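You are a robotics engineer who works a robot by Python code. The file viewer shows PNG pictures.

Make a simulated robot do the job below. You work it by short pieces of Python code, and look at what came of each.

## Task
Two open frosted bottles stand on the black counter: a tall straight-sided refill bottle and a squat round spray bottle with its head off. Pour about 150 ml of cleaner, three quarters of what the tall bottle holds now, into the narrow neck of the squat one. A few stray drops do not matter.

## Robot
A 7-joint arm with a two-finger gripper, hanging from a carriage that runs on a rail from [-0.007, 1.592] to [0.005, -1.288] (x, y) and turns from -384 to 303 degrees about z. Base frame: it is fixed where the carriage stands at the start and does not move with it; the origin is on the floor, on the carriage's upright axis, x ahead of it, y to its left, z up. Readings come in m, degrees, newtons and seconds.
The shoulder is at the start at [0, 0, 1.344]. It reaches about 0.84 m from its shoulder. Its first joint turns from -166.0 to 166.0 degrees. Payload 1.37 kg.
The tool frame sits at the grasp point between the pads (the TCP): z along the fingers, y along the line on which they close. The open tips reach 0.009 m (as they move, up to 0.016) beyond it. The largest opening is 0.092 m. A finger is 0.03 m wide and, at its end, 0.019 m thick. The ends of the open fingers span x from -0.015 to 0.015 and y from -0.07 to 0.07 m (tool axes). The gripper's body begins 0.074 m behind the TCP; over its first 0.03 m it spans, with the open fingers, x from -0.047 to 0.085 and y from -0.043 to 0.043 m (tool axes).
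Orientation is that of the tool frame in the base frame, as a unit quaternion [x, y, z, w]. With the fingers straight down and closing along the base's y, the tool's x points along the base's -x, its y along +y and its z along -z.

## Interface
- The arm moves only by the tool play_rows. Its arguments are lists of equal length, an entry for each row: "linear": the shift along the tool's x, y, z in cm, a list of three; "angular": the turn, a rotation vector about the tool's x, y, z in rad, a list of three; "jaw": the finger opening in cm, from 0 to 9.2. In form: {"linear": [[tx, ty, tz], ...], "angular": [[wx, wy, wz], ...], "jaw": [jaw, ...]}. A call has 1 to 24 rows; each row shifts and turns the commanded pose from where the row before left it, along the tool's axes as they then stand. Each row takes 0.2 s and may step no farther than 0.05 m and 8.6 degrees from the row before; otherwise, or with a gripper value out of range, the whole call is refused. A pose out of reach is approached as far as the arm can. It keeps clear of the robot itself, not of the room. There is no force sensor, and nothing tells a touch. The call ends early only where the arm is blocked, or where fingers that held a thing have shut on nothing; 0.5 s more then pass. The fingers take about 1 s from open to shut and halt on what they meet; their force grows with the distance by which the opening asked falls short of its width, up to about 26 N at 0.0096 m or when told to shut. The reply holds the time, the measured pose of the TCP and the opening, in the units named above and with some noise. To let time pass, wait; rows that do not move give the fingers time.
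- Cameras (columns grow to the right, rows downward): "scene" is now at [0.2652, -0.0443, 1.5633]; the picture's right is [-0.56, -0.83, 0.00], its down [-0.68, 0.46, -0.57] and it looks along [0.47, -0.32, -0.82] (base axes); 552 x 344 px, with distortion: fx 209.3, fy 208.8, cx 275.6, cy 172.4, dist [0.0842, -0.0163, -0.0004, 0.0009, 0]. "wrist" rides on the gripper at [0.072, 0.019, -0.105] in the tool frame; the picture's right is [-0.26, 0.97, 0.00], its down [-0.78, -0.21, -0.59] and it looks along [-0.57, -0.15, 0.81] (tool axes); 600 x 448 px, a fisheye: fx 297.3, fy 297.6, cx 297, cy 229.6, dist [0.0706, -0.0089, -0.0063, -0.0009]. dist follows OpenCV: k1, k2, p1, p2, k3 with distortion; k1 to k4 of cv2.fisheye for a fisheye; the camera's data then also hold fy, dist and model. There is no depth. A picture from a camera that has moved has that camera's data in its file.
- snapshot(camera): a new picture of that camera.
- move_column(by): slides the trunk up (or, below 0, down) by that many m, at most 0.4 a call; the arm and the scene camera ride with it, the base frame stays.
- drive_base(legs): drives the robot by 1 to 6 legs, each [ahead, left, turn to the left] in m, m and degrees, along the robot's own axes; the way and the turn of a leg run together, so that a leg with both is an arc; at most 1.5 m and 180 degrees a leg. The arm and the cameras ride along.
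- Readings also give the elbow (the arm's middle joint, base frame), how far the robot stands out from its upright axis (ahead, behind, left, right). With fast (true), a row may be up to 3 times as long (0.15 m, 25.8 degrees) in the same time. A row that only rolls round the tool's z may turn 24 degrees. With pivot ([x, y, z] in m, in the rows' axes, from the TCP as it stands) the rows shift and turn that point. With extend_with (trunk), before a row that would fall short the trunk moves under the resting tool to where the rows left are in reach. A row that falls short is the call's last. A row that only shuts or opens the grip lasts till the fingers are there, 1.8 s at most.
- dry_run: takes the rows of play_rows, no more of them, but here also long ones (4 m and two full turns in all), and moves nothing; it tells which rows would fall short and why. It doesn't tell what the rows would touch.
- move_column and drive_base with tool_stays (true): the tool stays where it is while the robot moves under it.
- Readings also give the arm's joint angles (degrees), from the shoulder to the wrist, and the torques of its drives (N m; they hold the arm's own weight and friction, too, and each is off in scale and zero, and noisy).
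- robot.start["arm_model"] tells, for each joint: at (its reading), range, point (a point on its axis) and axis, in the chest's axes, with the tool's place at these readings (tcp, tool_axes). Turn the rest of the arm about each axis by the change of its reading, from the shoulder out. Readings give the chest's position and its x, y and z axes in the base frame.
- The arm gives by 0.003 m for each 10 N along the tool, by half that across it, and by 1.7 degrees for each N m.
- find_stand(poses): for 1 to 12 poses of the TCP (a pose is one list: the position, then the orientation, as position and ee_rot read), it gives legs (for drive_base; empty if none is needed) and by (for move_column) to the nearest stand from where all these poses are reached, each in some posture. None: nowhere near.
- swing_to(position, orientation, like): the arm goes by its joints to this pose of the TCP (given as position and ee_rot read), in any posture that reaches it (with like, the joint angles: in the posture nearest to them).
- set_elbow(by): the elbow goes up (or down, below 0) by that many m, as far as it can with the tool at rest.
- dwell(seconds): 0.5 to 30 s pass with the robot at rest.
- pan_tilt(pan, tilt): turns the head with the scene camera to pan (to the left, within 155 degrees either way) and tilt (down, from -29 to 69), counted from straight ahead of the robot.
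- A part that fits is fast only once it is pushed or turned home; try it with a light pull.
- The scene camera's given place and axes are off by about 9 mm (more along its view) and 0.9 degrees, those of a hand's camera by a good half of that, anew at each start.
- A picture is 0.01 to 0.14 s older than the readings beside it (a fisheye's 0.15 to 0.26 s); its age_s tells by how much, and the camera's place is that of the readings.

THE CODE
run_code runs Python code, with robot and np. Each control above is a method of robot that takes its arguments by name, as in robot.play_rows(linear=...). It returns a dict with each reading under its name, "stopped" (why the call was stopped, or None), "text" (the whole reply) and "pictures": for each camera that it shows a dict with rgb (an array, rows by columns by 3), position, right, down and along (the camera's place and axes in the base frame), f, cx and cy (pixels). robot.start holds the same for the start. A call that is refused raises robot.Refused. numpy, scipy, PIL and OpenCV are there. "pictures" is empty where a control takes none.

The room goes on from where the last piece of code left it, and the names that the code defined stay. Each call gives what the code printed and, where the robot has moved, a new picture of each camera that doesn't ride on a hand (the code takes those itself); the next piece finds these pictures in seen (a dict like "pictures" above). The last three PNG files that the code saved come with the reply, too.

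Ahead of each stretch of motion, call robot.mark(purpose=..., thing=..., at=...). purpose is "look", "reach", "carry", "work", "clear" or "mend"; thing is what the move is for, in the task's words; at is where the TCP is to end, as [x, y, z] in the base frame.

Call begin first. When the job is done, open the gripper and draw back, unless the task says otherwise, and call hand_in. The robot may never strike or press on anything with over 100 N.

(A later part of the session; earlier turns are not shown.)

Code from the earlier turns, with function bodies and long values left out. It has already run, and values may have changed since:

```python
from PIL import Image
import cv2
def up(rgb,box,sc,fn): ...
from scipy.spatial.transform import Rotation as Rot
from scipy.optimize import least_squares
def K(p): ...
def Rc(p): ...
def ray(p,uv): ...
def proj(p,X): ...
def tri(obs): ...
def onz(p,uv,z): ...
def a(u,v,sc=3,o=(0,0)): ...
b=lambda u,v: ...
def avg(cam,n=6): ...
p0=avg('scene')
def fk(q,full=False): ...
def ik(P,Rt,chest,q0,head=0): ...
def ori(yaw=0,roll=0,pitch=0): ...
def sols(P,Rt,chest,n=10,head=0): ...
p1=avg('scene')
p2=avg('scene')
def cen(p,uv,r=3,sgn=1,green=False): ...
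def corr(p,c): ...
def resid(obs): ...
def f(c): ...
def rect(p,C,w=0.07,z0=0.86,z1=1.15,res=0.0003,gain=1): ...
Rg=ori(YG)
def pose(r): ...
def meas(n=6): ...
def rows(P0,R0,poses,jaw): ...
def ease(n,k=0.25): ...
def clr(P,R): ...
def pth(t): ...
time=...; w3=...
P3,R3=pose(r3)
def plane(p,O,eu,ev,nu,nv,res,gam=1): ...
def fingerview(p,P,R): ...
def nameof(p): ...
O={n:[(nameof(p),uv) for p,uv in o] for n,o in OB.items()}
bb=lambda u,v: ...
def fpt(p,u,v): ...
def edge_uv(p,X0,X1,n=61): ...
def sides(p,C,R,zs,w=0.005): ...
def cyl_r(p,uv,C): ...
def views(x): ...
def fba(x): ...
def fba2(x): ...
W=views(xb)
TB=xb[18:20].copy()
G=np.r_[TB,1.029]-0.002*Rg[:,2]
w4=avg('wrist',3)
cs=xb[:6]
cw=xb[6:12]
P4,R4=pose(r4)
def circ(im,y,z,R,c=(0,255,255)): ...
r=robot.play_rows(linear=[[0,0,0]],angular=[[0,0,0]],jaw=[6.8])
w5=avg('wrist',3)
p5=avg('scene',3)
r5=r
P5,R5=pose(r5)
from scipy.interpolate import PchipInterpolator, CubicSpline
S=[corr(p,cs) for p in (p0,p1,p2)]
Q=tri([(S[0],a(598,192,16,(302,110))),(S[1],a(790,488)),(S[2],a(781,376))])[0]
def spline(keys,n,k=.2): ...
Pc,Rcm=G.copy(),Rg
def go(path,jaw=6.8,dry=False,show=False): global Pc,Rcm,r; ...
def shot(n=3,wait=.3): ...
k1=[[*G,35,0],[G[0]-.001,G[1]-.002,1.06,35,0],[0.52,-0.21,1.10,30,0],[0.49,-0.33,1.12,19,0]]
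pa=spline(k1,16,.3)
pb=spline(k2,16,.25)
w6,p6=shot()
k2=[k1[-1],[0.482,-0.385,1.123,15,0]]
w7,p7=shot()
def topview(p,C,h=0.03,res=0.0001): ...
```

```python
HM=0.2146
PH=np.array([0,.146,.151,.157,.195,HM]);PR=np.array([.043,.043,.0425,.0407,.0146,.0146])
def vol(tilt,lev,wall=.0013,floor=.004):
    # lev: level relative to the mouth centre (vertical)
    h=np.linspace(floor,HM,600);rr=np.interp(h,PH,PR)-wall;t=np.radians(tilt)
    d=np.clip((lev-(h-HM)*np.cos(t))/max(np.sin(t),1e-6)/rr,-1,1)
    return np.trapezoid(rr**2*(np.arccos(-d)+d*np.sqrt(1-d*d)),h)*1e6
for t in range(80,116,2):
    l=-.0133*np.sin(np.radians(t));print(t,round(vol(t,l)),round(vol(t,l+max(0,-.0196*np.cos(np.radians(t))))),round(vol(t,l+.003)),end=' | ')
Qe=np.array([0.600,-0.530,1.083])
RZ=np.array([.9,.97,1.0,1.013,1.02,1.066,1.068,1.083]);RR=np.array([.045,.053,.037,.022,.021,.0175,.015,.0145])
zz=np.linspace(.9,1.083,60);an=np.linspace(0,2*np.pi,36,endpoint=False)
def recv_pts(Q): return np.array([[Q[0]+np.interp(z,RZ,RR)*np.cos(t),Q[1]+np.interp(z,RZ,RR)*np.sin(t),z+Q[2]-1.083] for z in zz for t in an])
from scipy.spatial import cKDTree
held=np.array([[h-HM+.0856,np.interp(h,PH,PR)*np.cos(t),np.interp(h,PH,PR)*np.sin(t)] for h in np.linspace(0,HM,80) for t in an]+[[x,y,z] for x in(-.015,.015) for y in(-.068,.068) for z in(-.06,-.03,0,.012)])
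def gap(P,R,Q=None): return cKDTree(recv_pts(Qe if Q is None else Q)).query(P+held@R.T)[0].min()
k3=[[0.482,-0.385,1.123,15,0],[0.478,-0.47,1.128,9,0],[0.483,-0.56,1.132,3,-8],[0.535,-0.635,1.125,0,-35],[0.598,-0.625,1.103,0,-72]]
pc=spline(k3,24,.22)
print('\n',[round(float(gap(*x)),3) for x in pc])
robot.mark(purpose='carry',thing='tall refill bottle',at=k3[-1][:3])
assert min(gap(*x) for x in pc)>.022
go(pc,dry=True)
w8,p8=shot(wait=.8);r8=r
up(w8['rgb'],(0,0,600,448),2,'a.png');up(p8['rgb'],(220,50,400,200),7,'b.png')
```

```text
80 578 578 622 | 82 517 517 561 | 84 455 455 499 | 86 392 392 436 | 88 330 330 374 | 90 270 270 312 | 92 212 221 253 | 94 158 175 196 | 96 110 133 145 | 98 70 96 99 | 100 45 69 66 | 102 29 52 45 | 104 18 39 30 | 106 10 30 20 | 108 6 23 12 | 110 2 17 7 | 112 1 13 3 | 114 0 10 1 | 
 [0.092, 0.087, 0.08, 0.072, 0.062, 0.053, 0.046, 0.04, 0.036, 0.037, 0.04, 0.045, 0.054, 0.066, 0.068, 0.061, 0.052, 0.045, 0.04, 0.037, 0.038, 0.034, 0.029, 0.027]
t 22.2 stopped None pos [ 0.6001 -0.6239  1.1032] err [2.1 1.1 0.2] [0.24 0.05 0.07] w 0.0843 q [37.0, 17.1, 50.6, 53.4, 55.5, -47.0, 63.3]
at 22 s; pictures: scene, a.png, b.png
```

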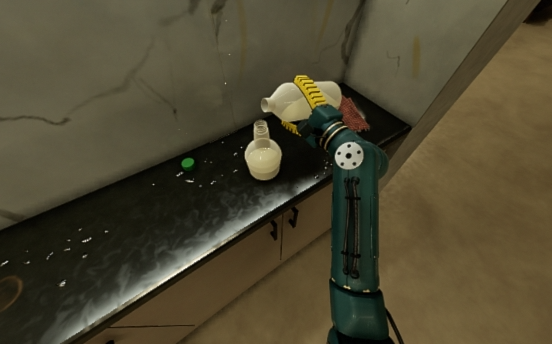

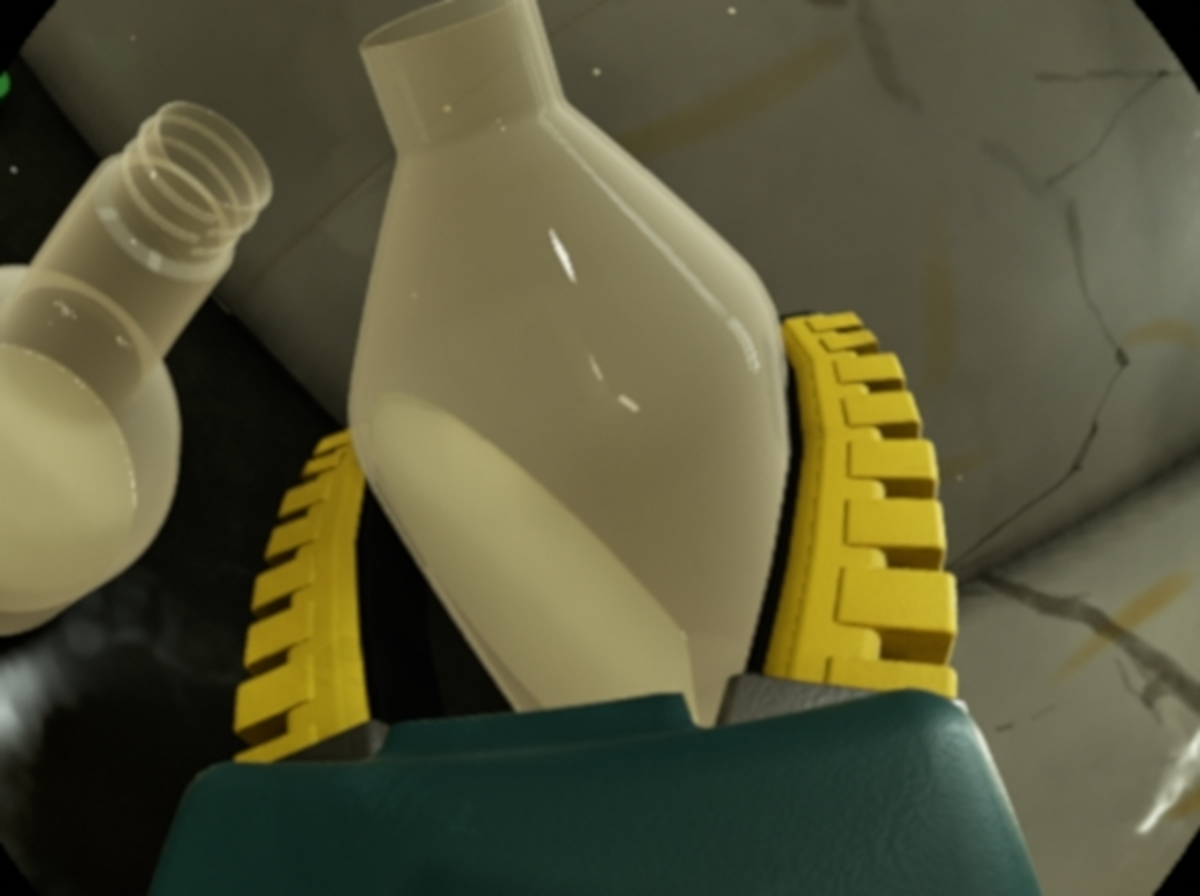

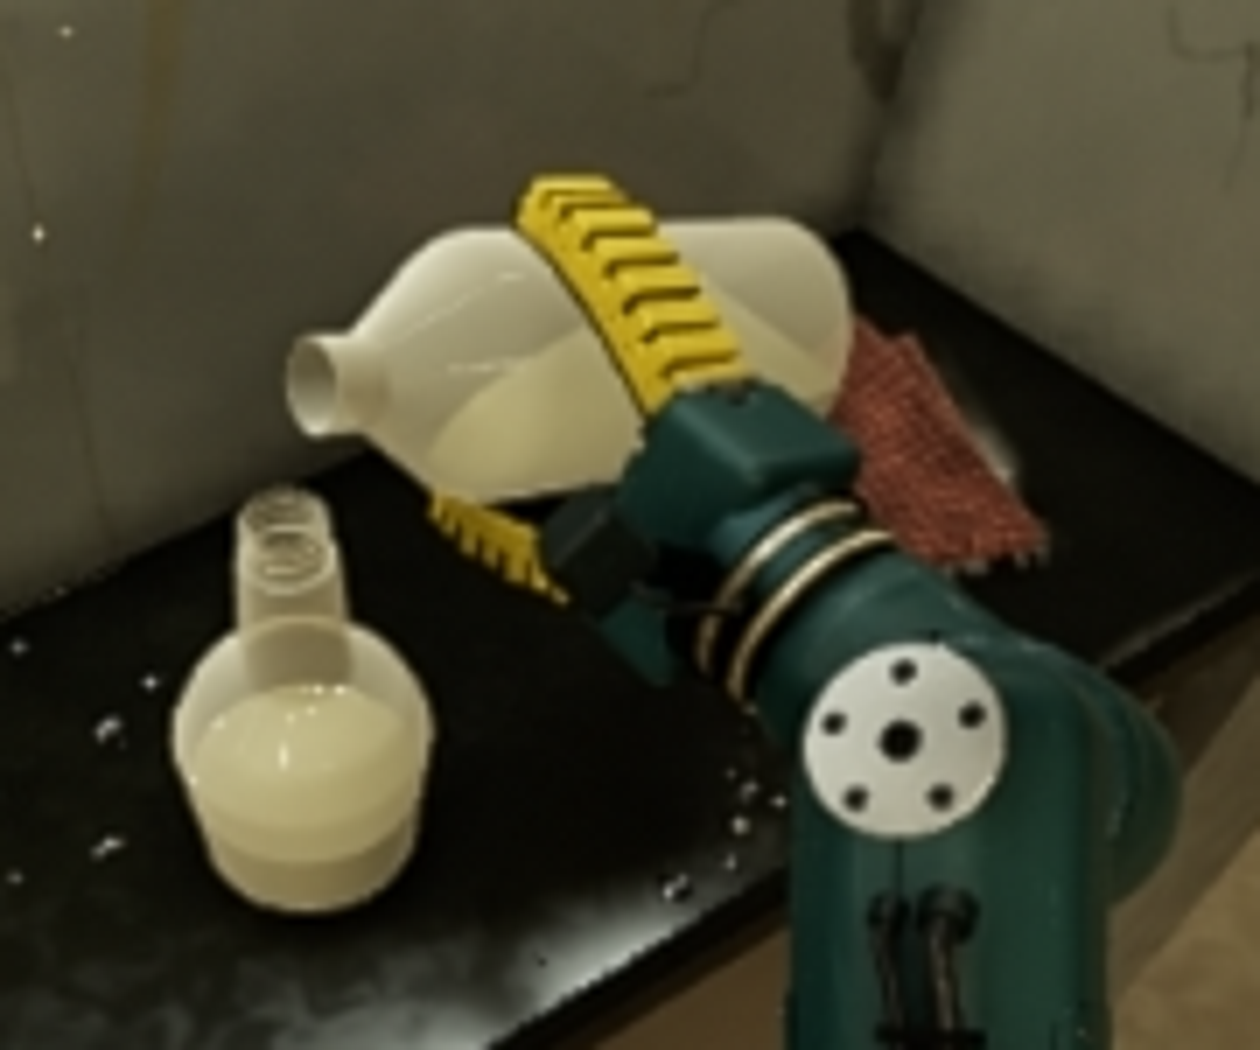

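```python
def stretch(rgb,lo=40,hi=200): return np.clip((rgb.astype(float)-lo)*255/(hi-lo),0,255).astype(np.uint8)
up(stretch(w8['rgb']),(40,0,300,150),6,'a.png')
P8,R8=pose(r8)
c8=corr(w8,cw);s8=corr(p8,cs)
print(R8.T@(w8['position']-P8),p8['position'],p2['position'],p8['along'])
Image.fromarray(np.hstack([topview(c8,Qe),topview(s8,Qe),topview(corr(w7,cw),Qe)])).save('b.png')
def tcp_from_cam(w):
    Rct=R3.T@Rc(w3);R=Rc(w)@Rct.T;u,_,vt=np.linalg.svd(R);R=u@vt
    return w['position']-R@(R3.T@(w3['position']-P3)),R
ims=[]
for w,p in((w5,p5),(w6,p6),(w7,p7),(w8,p8)):
    P,R=tcp_from_cam(w);print(P)
    im=plane(corr(p,cs),P+R@[.0866,-.022,.022],R[:,1],-R[:,2],440,440,.0001);cv2.circle(im,(220,220),146,(255,0,0),1);ims.append(im)
Image.fromarray(np.hstack(ims)).save('c.png')
for n,o in O.items():
    X=resid([(W[k],uv) for k,uv in o])[0];print(n,*[(proj(corr(w,cw),X)[0]*2+.5).round() for w in (w4,w6,w7,w8)])
```

```text
[ 0.0721  0.0201 -0.1055] [ 0.2659 -0.3432  1.4204] [ 0.266  -0.3433  1.4242] [ 0.4677 -0.3179 -0.8247]
[ 0.5447 -0.1441  1.0281]
[ 0.4927 -0.3301  1.1218]
[ 0.4841 -0.385   1.1233]
[ 0.6001 -0.6242  1.1036]
cap [1223.  463.] [791. 464.] [693. 463.] [-25.  75.]
c1 [1147.  496.] [743. 494.] [651. 493.] [-75.  68.]
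c2 [1187.  562.] [759. 533.] [663. 529.] [-120.  105.]
c3 [1234.  631.] [781. 571.] [680. 563.] [-161.  145.]
c4 [1297.  662.] [831. 585.] [726. 573.] [-154.  197.]
c5 [1408.  678.] [957. 585.] [846. 570.] [-74. 316.]
c6 [1422.  584.] [995. 515.] [888. 503.] [ 60. 309.]
c7 [1443.  572.] [1034.  502.] [928. 488.] [119. 343.]
c8 [1013.  462.] [651. 487.] [566. 490.] [-105.   -6.]
crumb [498. 565.] [342. 605.] [282. 611.] [-166.  -20.]
c9 [553. 417.] [372. 501.] [311. 514.] [-133. -123.]
c10 [526. 444.] [355. 523.] [295. 535.] [-143. -105.]
c11 [509. 414.] [343. 502.] [285. 516.] [-127. -128.]
w1 [1275.  272.] [823. 328.] [719. 334.] [144. -13.]
w2 [1309.  166.] [834. 253.] [723. 262.] [226. -78.]
w3 [1475.  203.] [1064.  204.] [943. 203.] [446. 113.]
crumb2 [439. 431.] [297. 522.] [242. 536.] [-120. -112.]
cl1 [1503.  584.] [1376.  471.] [1296.  443.] [537. 683.]
bc [1488.  556.] [1438.  432.] [1375.  402.] [651. 718.]
at 22 s; pictures: a.png, b.png, c.png
```

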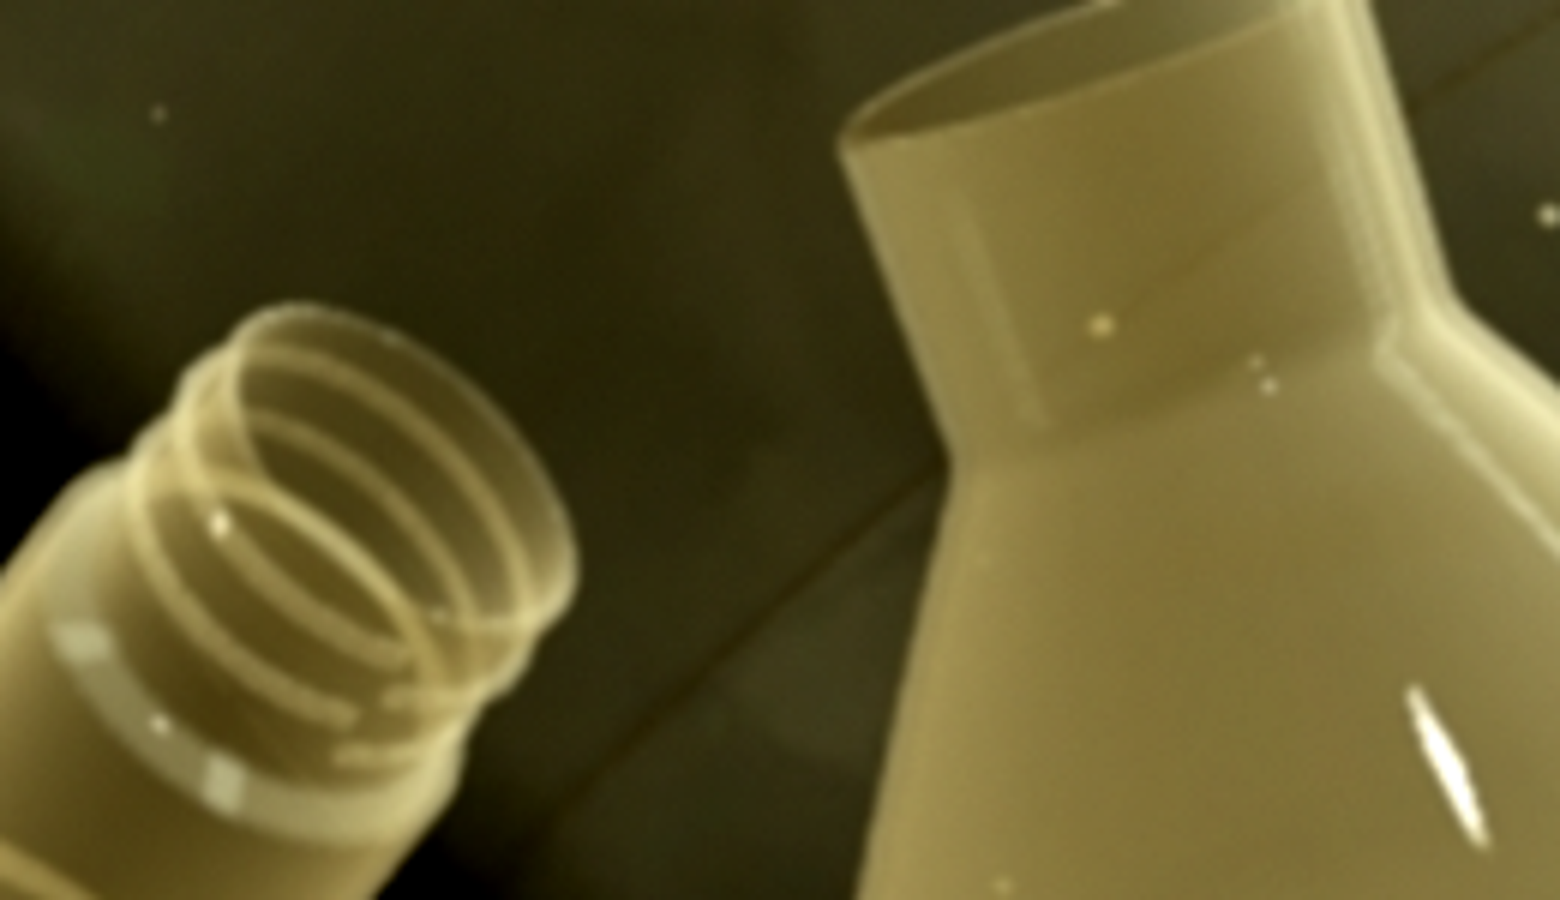

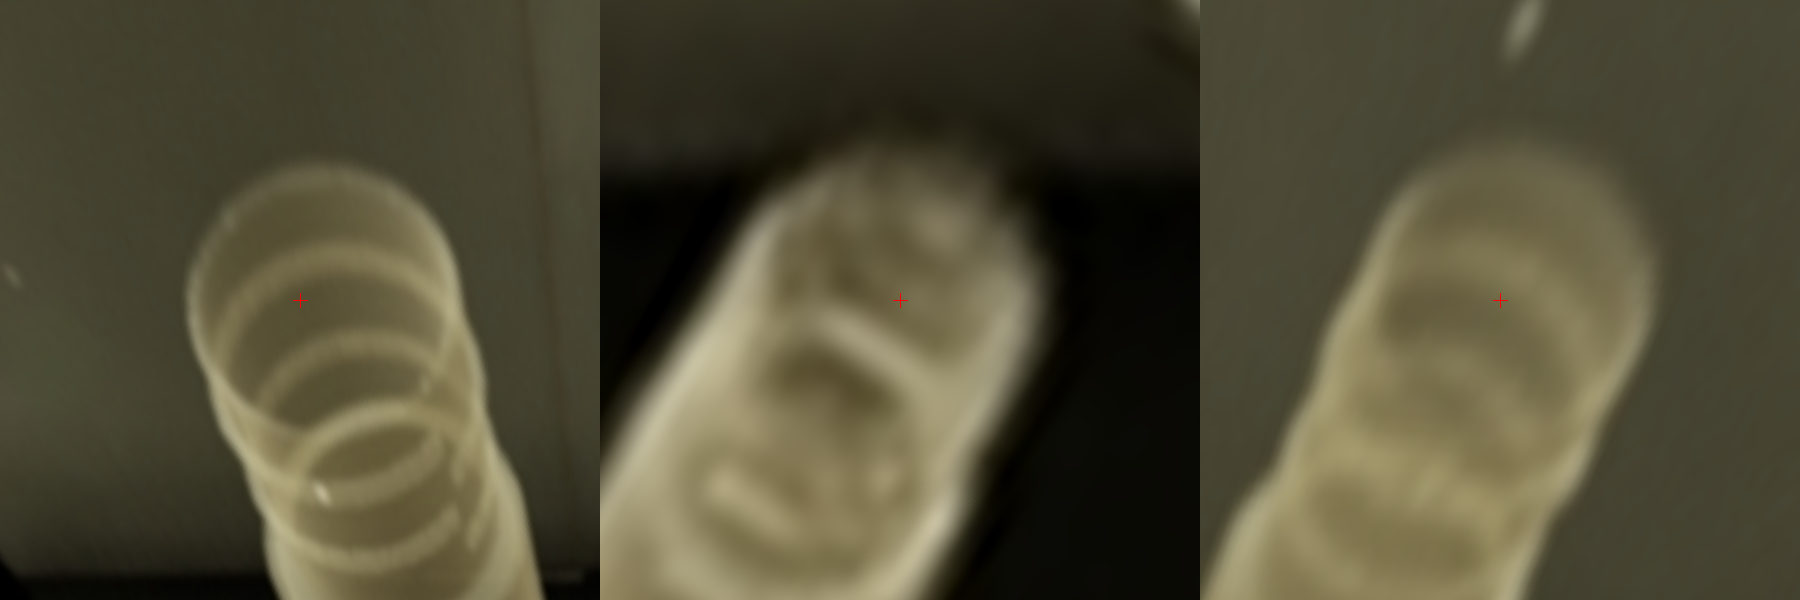

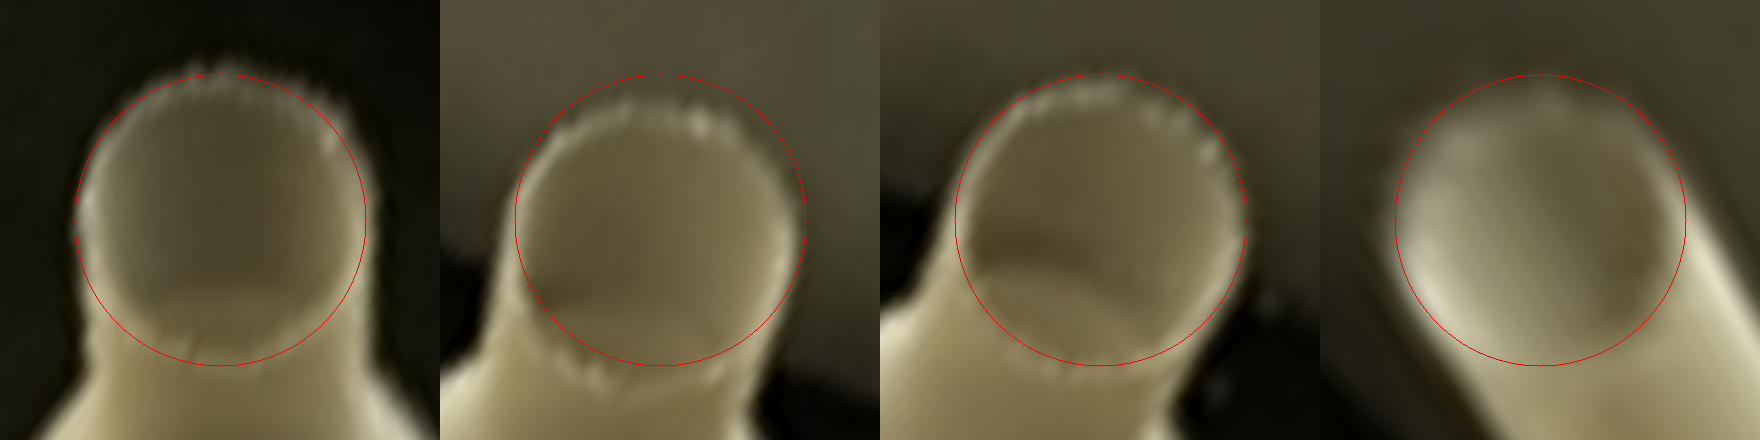

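```python
def circle_res(p,uv,C,e1,e2,r_):
    t=np.linspace(0,2*np.pi,2000);pts=proj(p,C+r_*(np.cos(t)[:,None]*e1+np.sin(t)[:,None]*e2))
    i=cKDTree(pts).query(uv)[1];tg=pts[(i+2)%1999]-pts[(i-2)%1999];tg/=np.linalg.norm(tg,axis=1)[:,None];d=uv-pts[i]
    return d[:,0]*tg[:,1]-d[:,1]*tg[:,0]
def axis_r(p,uv,C,ax):
    n=np.cross(ray(p,uv),ax);n/=np.linalg.norm(n,axis=1)[:,None];return np.abs(n@(C-p['position']))
for w in (w3,w4):
    c=corr(w,cw);e=sides(c,TB,.0146,np.linspace(1.099,1.110,5),.004);print('neck r',cyl_r(c,e,TB).reshape(-1,2).mean(0))
Pw,Rw=tcp_from_cam(w8)
aa=lambda L:np.array([a(u,v,6,(40,0)) for u,v in L])
rim=aa([(838,148),(858,112),(900,81),(960,49),(1030,19),(1000,120),(1100,84),(1200,42)])
def sides_tool(c,P,R,rad,xs,w=.004): return np.array([edge_uv(c,P+R@[x,sg*(rad-w),0],P+R@[x,sg*(rad+w),0]) for x in xs for sg in (-1,1)])
nk=sides_tool(c8,Pw,Rw,.015,np.linspace(.070,.080,5))
for r_ in(.0142,.0146):
    so=least_squares(lambda m:np.r_[circle_res(c8,rim,Pw+Rw@m,Rw[:,1],Rw[:,2],r_),(axis_r(c8,nk,Pw+Rw@m,Rw[:,0])-r_)/.00035],[.086,0,0],x_scale=.001,diff_step=None);print('held',r_,so.x,np.std(so.fun))
rr8=aa([(232,345),(255,315),(300,301),(360,315),(420,345),(490,407),(550,485),(579,555),(570,600),(540,628),(480,631),(232,400),(255,465)])
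ex,ey=np.eye(3)[:2]
for r_ in(.0132,.0135,.014):
    so=least_squares(lambda q:circle_res(c8,rr8,q,ex,ey,r_),Qe,x_scale=.001);print('recv',r_,so.x,np.std(so.fun))
# axis of the receiver's long neck from side edges, all views
E={}
for k,p,c_ in(('w7',w7,cw),('w8',w8,cw),('p0',p0,cs),('p1',p1,cs),('p2',p2,cs),('p8',p8,cs)):
    c=corr(p,c_);zs=np.linspace(1.04,1.06,6);e=sides(c,(0.601,-0.5315),.0185,zs,.005);E[k]=(c,e);print(k,cyl_r(c,e,(0.601,-0.5315)).reshape(-1,2).mean(0))
for ks in (['w7','w8'],list(E)):
    so=least_squares(lambda x:np.concatenate([cyl_r(*E[k],x[:2]).reshape(-1,2).mean(0)-x[2] for k in ks]),[.6,-.53,.018]);print(so.x,so.fun)
```

```text
neck r [0.0145 0.0147]
neck r [0.0138 0.0144]
held 0.0142 [ 0.0862  0.0005 -0.002 ] 0.4801436159445709
held 0.0146 [ 0.0867 -0.0001  0.0009] 0.4803555029698461
recv 0.0132 [ 0.597  -0.5333  1.0848] 0.34741914241190025
recv 0.0135 [ 0.5993 -0.5326  1.0834] 0.34741914232417836
recv 0.014 [ 0.6031 -0.5314  1.0811] 0.34741914238575694
w7 [0.0191 0.0184]
w8 [0.0174 0.0187]
p0 [0.0217 0.016 ]
p1 [0.0212 0.0178]
p2 [0.0209 0.0168]
p8 [0.0208 0.0168]
[ 0.6025 -0.5318  0.0186] [ 0.0003  0.0004 -0.0003 -0.0003]
[ 0.6043 -0.5314  0.019 ] [-0.0011  0.0011 -0.0003 -0.0006 -0.     -0.0002  0.0007  0.0006  0.0004 -0.0004  0.0003 -0.0004]
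at 22 s; pictures: none, as the robot has not moved
```

```python
LIP=np.array([.0864,-.0142,-.0006]);MO=np.array([.0864,.0002,-.0006])
Qm=np.array([.602,-.532,1.0824]);off=Pw-Pc;print(off,np.degrees(Rot.from_matrix(Rw@Rcm.T).as_rotvec()))
off=(Pw+Rw@LIP)-(Pc+Rcm@LIP)
def lip_pose(L,tilt): R=ori(0,-tilt);return (np.array(L)-off-R@LIP,R)
L0=Pw+Rw@LIP;Lt=Qm+[0,-.005,.006];print(L0,Lt)
pd=[lip_pose(L0+(Lt-L0)*t,72+17*t) for t in ease(12,.4)]
print([round(float(gap(P+off,R,Qm)),4) for P,R in pd])
robot.mark(purpose='work',thing='pour cleaner from the tall refill bottle into the squat spray bottle',at=lip_pose(Lt,100)[0].tolist())
go(pd,dry=True);tilt=89
w9,p9=shot(wait=.5)
def overlay(w,p,fn1='a.png',fn2='b.png'):
    c=corr(w,cw);P,R=tcp_from_cam(w);sc=corr(p,cs);t=np.linspace(0,2*np.pi,40)
    ring=Qm+.0137*np.c_[np.cos(t),np.sin(t),0*t];L=P+R@LIP
    print('lip',L,'lip-Q mm',(L-Qm)*1000,'tilt',np.degrees(np.arccos(R[2,0])))
    for cam,box,k,fn in((c,(0,0,440,400),3,fn1),(sc,(230,70,350,190),9,fn2)):
        im=np.array(Image.fromarray(cam['rgb']).crop(box).resize(((box[2]-box[0])*k,(box[3]-box[1])*k),Image.BICUBIC))
        for X,col in((ring,(255,0,0)),([L,[L[0],L[1],Qm[2]]],(0,0,255))):
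            for u in (proj(cam,X)-box[:2]+.5)*k-.5: cv2.circle(im,tuple(np.round(u).astype(int).tolist()),1,col,-1)
        Image.fromarray(im).save(fn)
overlay(w9,p9)
```

```text
[0.0021 0.0008 0.0006] [0.1625 0.1566 0.157 ]
[ 0.5993 -0.5377  1.117 ] [ 0.602  -0.537   1.0884]
[0.0252, 0.0248, 0.024, 0.0228, 0.0212, 0.0181, 0.0151, 0.012, 0.0094, 0.0074, 0.0061, 0.0055]
t 25.0 stopped None pos [ 0.6026 -0.625   1.1008] err [ 1.8813 -0.6455  0.5202] [-0.08  0.11  0.12] w 0.0843 q [36.7, 18.5, 47.3, 55.6, 55.1, -47.0, 46.6]
lip [ 0.6023 -0.539   1.0886] lip-Q mm [ 0.3036 -6.9899  6.1502] tilt 89.03094087959882
at 26 s; pictures: scene, a.png, b.png
```

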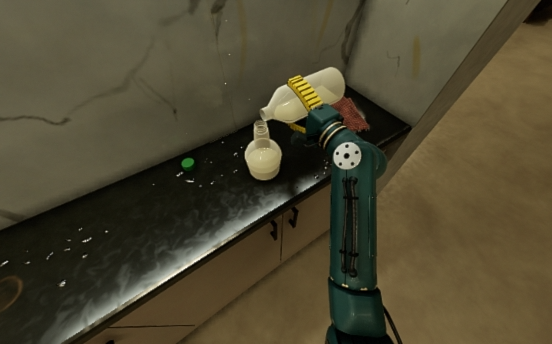

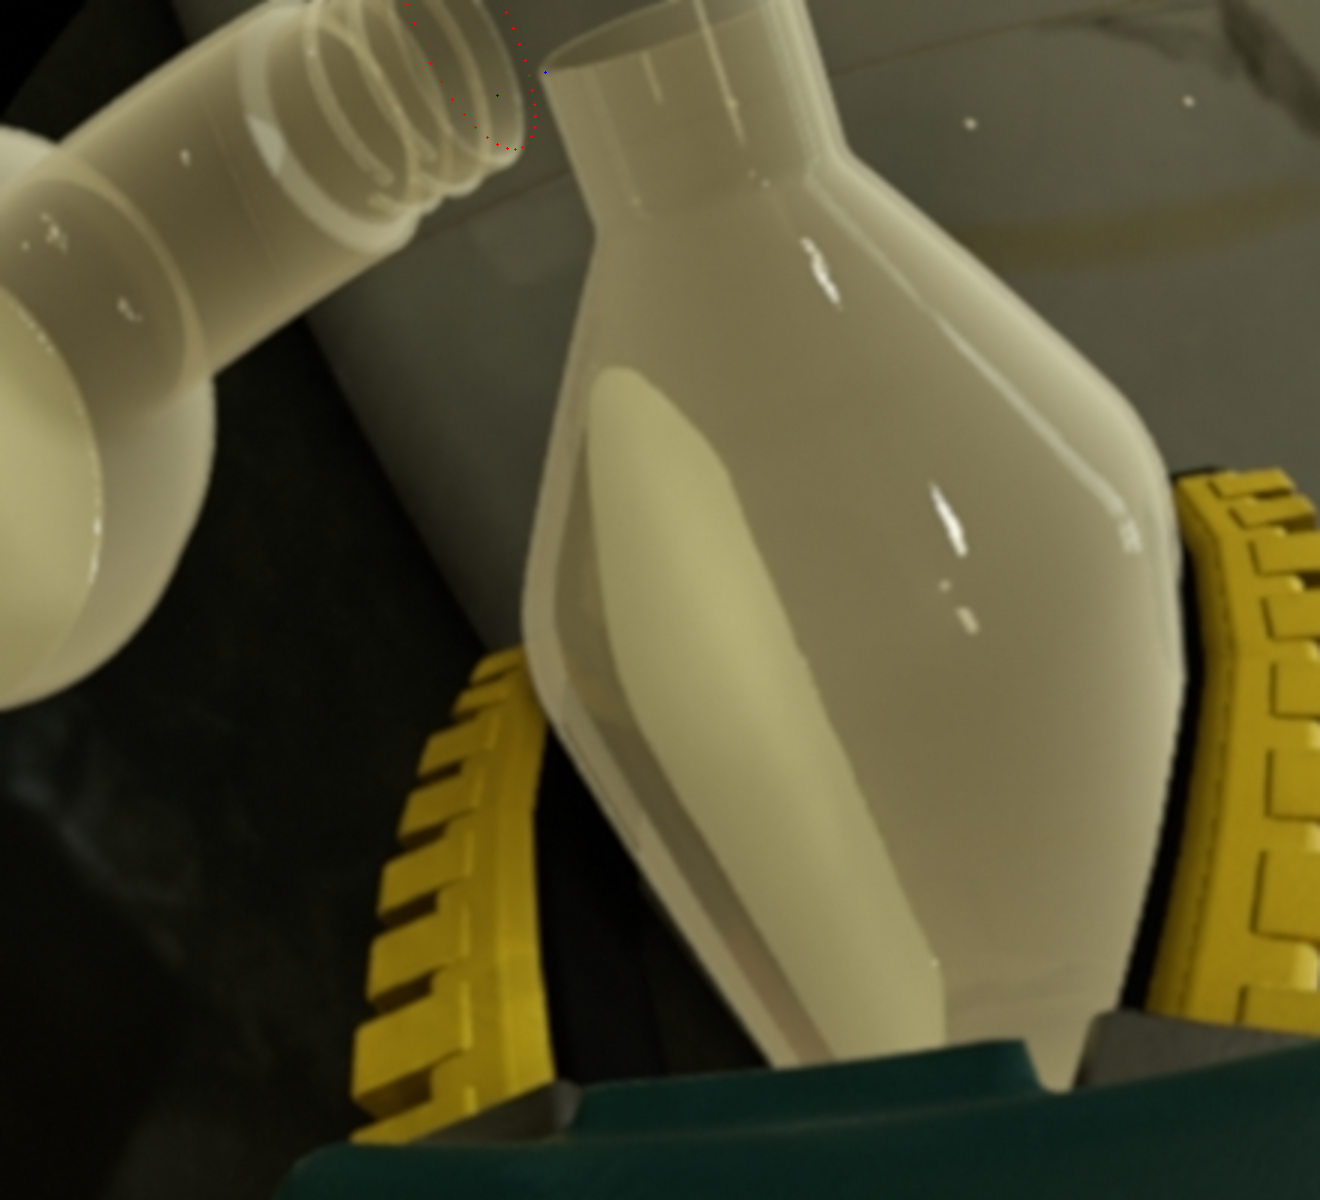

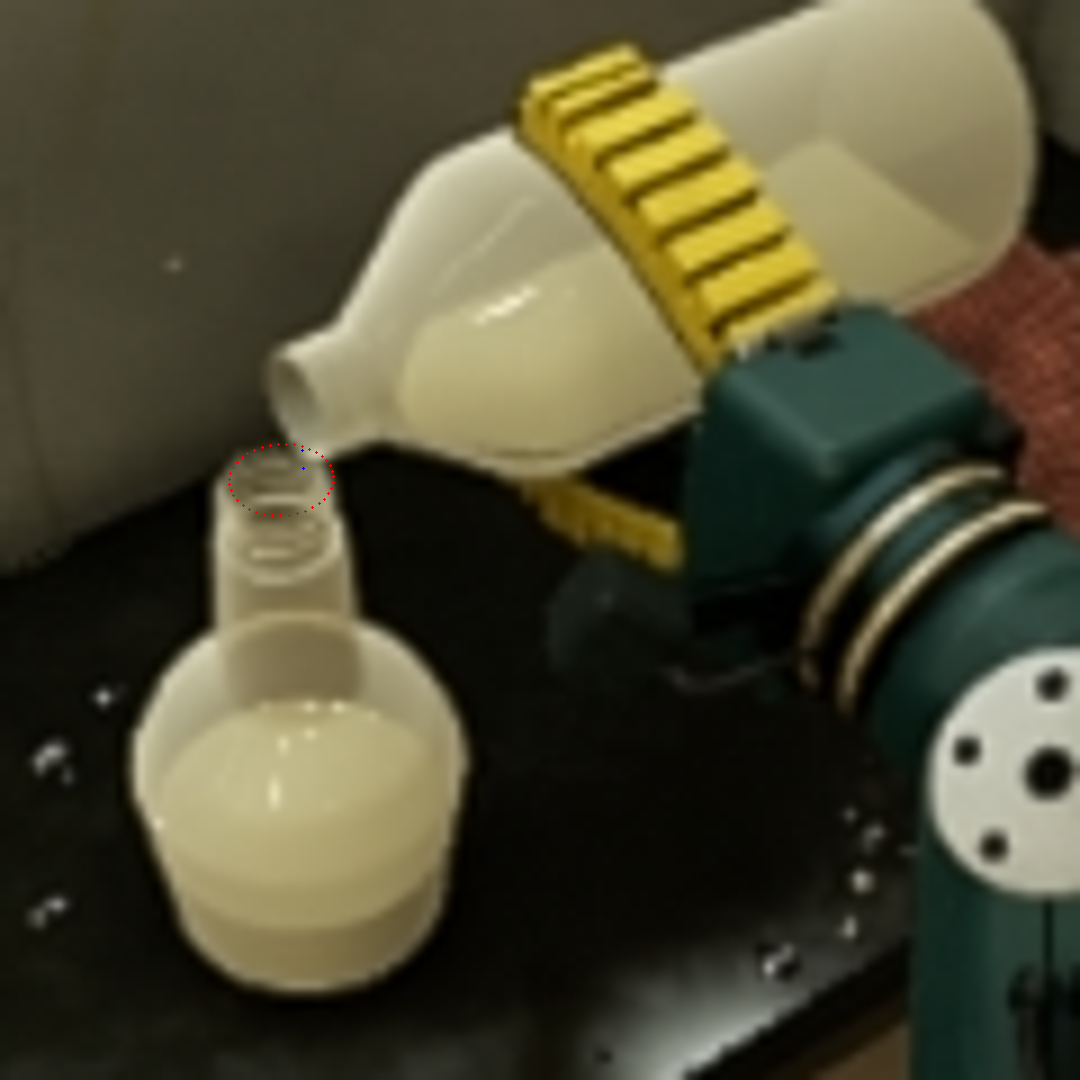

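```python
c9=corr(w9,cw);P9,R9=tcp_from_cam(w9)
up(stretch(w9['rgb']),(60,0,220,100),9,'a.png')
rr9=np.array([a(u,v,3) for u,v in [(484,2),(505,40),(520,85),(524,125),(515,155),(503,161)]])
c8=corr(w8,cw)
# neck cone from w8, at the axis Qm
e8=sides(c8,Qm,.0185,np.linspace(1.03,1.06,10),.005);e9=sides(c9,Qm,.0185,np.linspace(1.03,1.058,10),.005)
def cyl_rz(p,uv,C):
    d=ray(p,uv);e=np.array(C[:2])-p['position'][:2];t=(d[:,:2]@e)/(d[:,:2]**2).sum(1);return cyl_r(p,uv,C),p['position'][2]+t*d[:,2]
for r_ in (.0135,.0137,.014):
    def ff(x):
        q8,q9=x[:3],x[3:6];o=[circle_res(c8,rr8,q8,ex,ey,r_),circle_res(c9,rr9,q9,ex,ey,r_)]
        for c,e,q in((c8,e8,q8),(c9,e9,q9)):
            rr,z=cyl_rz(c,e,q);o.append((rr-x[6]-x[7]*(q[2]-z))/.0004)
        return np.concatenate(o)
    so=least_squares(ff,np.r_[Qm,Qm,.016,.06],x_scale=.001,loss='soft_l1');print(r_,so.x,np.std(so.fun),'lip-Q',(P9+R9@LIP-so.x[3:6])*1000)
def outline(P,R,lev,inset):
    M=P+R@MO;ax=R[:,0];upv=np.array([0,0,1.])-ax*ax[2];st=np.linalg.norm(upv);upv/=st;sd=np.cross(ax,upv)
    h=np.linspace(.004,HM,4000);rr=np.interp(h,PH,PR)-inset;d=(lev-(h-HM)*ax[2])/st;ok=np.abs(d)<rr
    h,rr,d=h[ok],rr[ok],d[ok];w_=np.sqrt(rr**2-d**2);B=M+(h-HM)[:,None]*ax+d[:,None]*upv
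    return np.r_[B+w_[:,None]*sd,B-w_[:,None]*sd]
def fitlevel(w,uv,inset=None):
    c=corr(w,cw);P,R=tcp_from_cam(w);tl=np.degrees(np.arccos(R[2,0]))
    f_=lambda x:cKDTree(proj(c,outline(P,R,x[0]/1000,x[1]/1000 if inset is None else inset))).query(uv)[0]
    so=least_squares(f_,[-16,2.5],diff_step=.005);return tl,so.x,np.sqrt(np.mean(so.fun**2))
uvl=np.array([a(u,v,3) for u,v in [(617,367),(660,390),(715,450),(770,572),(850,770),(935,960),(588,420),(600,560),(625,690),(720,870),(820,1040)]])
tl,x_,e_=fitlevel(w9,uvl);print(tl,x_,e_,[vol(tl,x_[0]/1000,wl) for wl in(.0013,.002,.0025,.003)])
Image.fromarray(np.hstack([rect(corr(p9,cs),Qm,w=.06,z0=.85,z1=1.11,res=.00025),rect(c9,Qm,w=.06,z0=.85,z1=1.11,res=.00025),rect(c8,Qm,w=.06,z0=.85,z1=1.11,res=.00025)])).save('b.png')
```

```text
0.0135 [ 0.6    -0.5325  1.083   0.6009 -0.5333  1.0812  0.0157  0.0719] 0.37125812555246435 lip-Q [ 1.4148 -5.6442  7.3287]
0.0137 [ 0.6015 -0.5321  1.0821  0.6024 -0.533   1.0806  0.0159  0.0719] 0.3733944384307545 lip-Q [-0.093  -5.9797  7.9331]
0.014 [ 0.6038 -0.5313  1.0808  0.6047 -0.5325  1.0797  0.0163  0.0718] 0.3765902886986132 lip-Q [-2.3544 -6.4829  8.8397]
89.03094087959882 [-20.8497   4.5477] 0.8159627157402841 [np.float64(197.9026653617928), np.float64(187.23073324048357), np.float64(179.78990788961312), np.float64(172.5002237083938)]
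at 26 s; pictures: a.png, b.png
```

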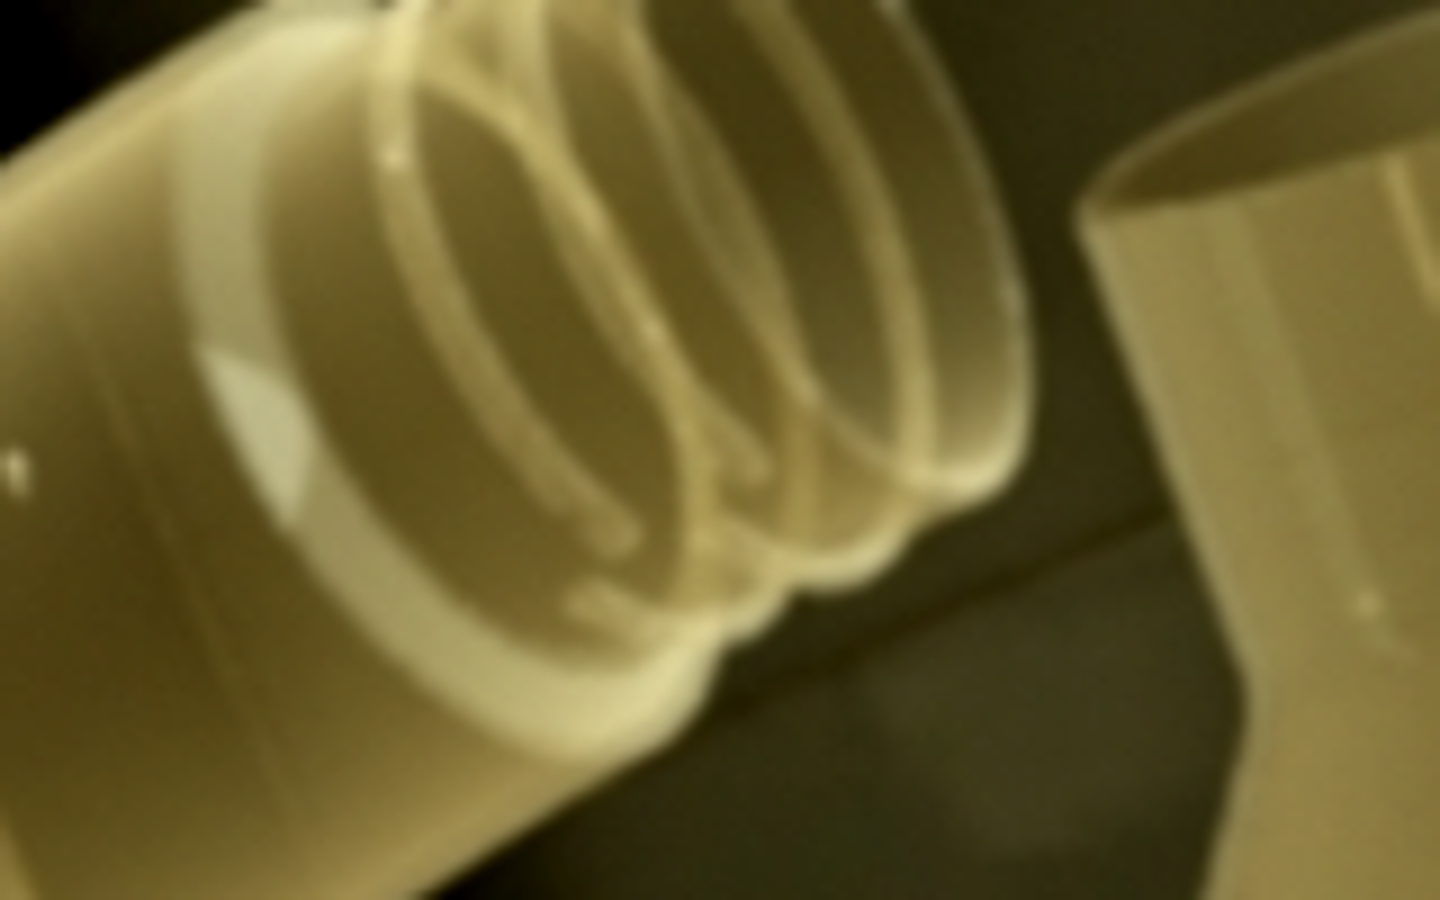

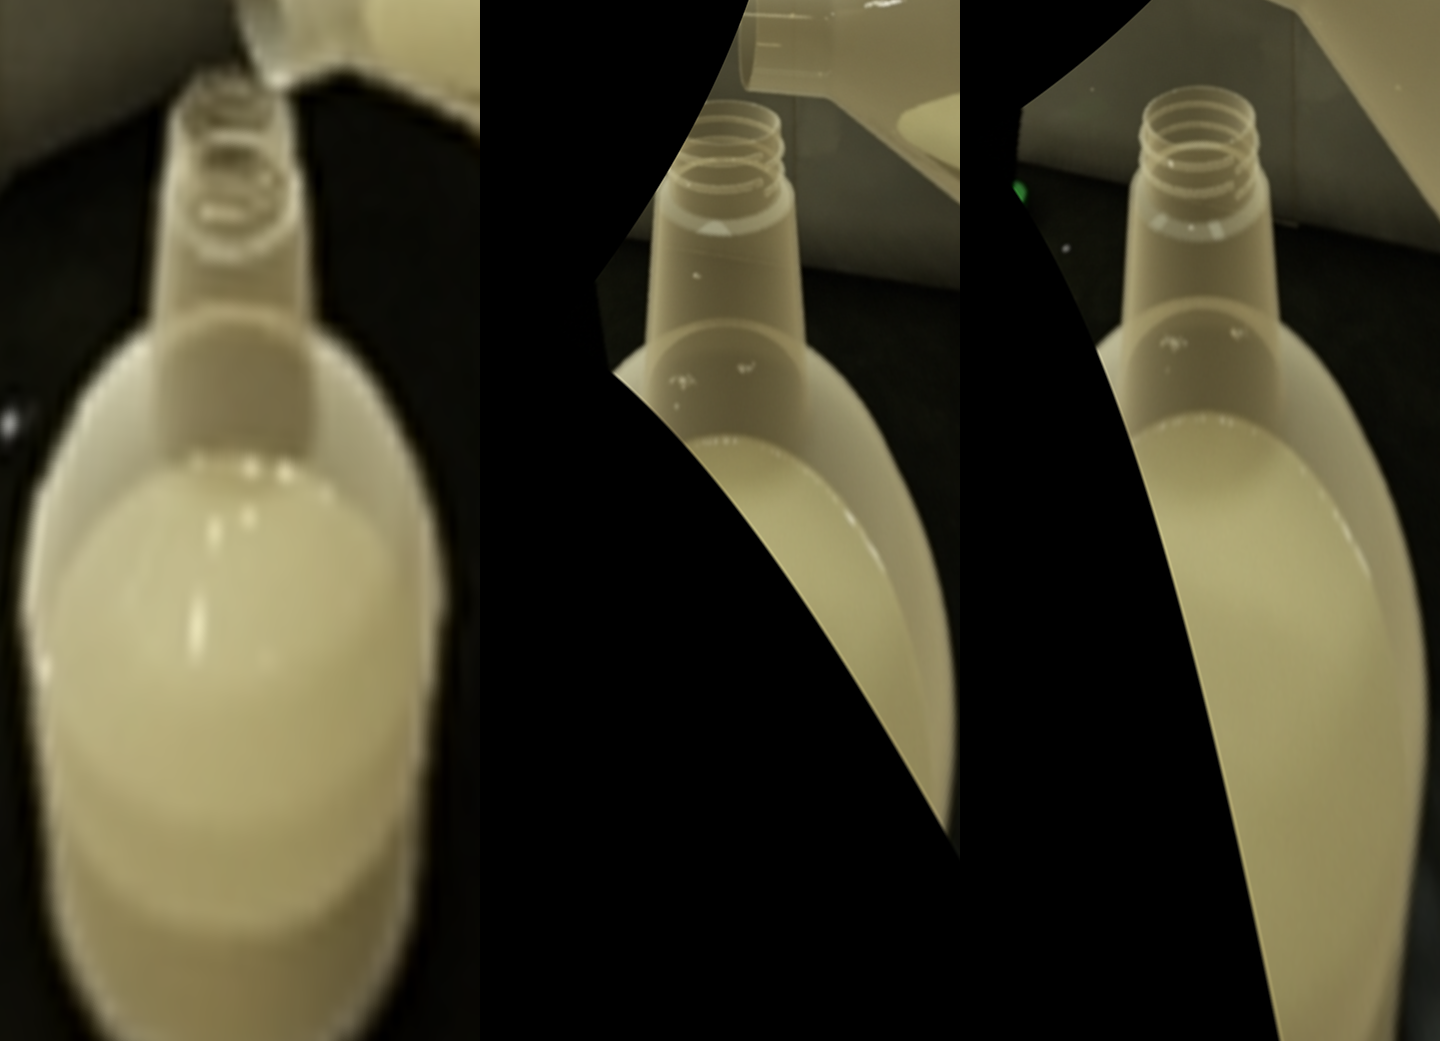

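```python
Lc=Lt.copy()
def tip(to,n,dL=(0,0,0)):
    global tilt,Lc
    L1=Lc+np.array(dL)/1000
    go([lip_pose(Lc+(L1-Lc)*min(1,(i+1)/4),tilt+(to-tilt)*(i+1)/n) for i in range(n)]);tilt=to;Lc=L1
tip(94,14,(0,1.5,-2.5))
wa=avg('wrist',1);pa_=avg('scene',1)
overlay(wa,pa_)
up(stretch(wa['rgb']),(60,0,280,140),6,'c.png')
```

```text
t 28.7 stopped None pos [ 0.6025 -0.6207  1.1065] err [1.7813 0.7189 1.2178] [ 0.05 -0.06  0.06] w 0.0843 q [36.3, 18.3, 47.3, 56.8, 54.0, -47.1, 42.9]
lip [ 0.6043 -0.5364  1.085 ] lip-Q mm [ 2.2785 -4.4249  2.6438] tilt 93.91176289516817
at 29 s; pictures: scene, a.png, b.png, c.png
```

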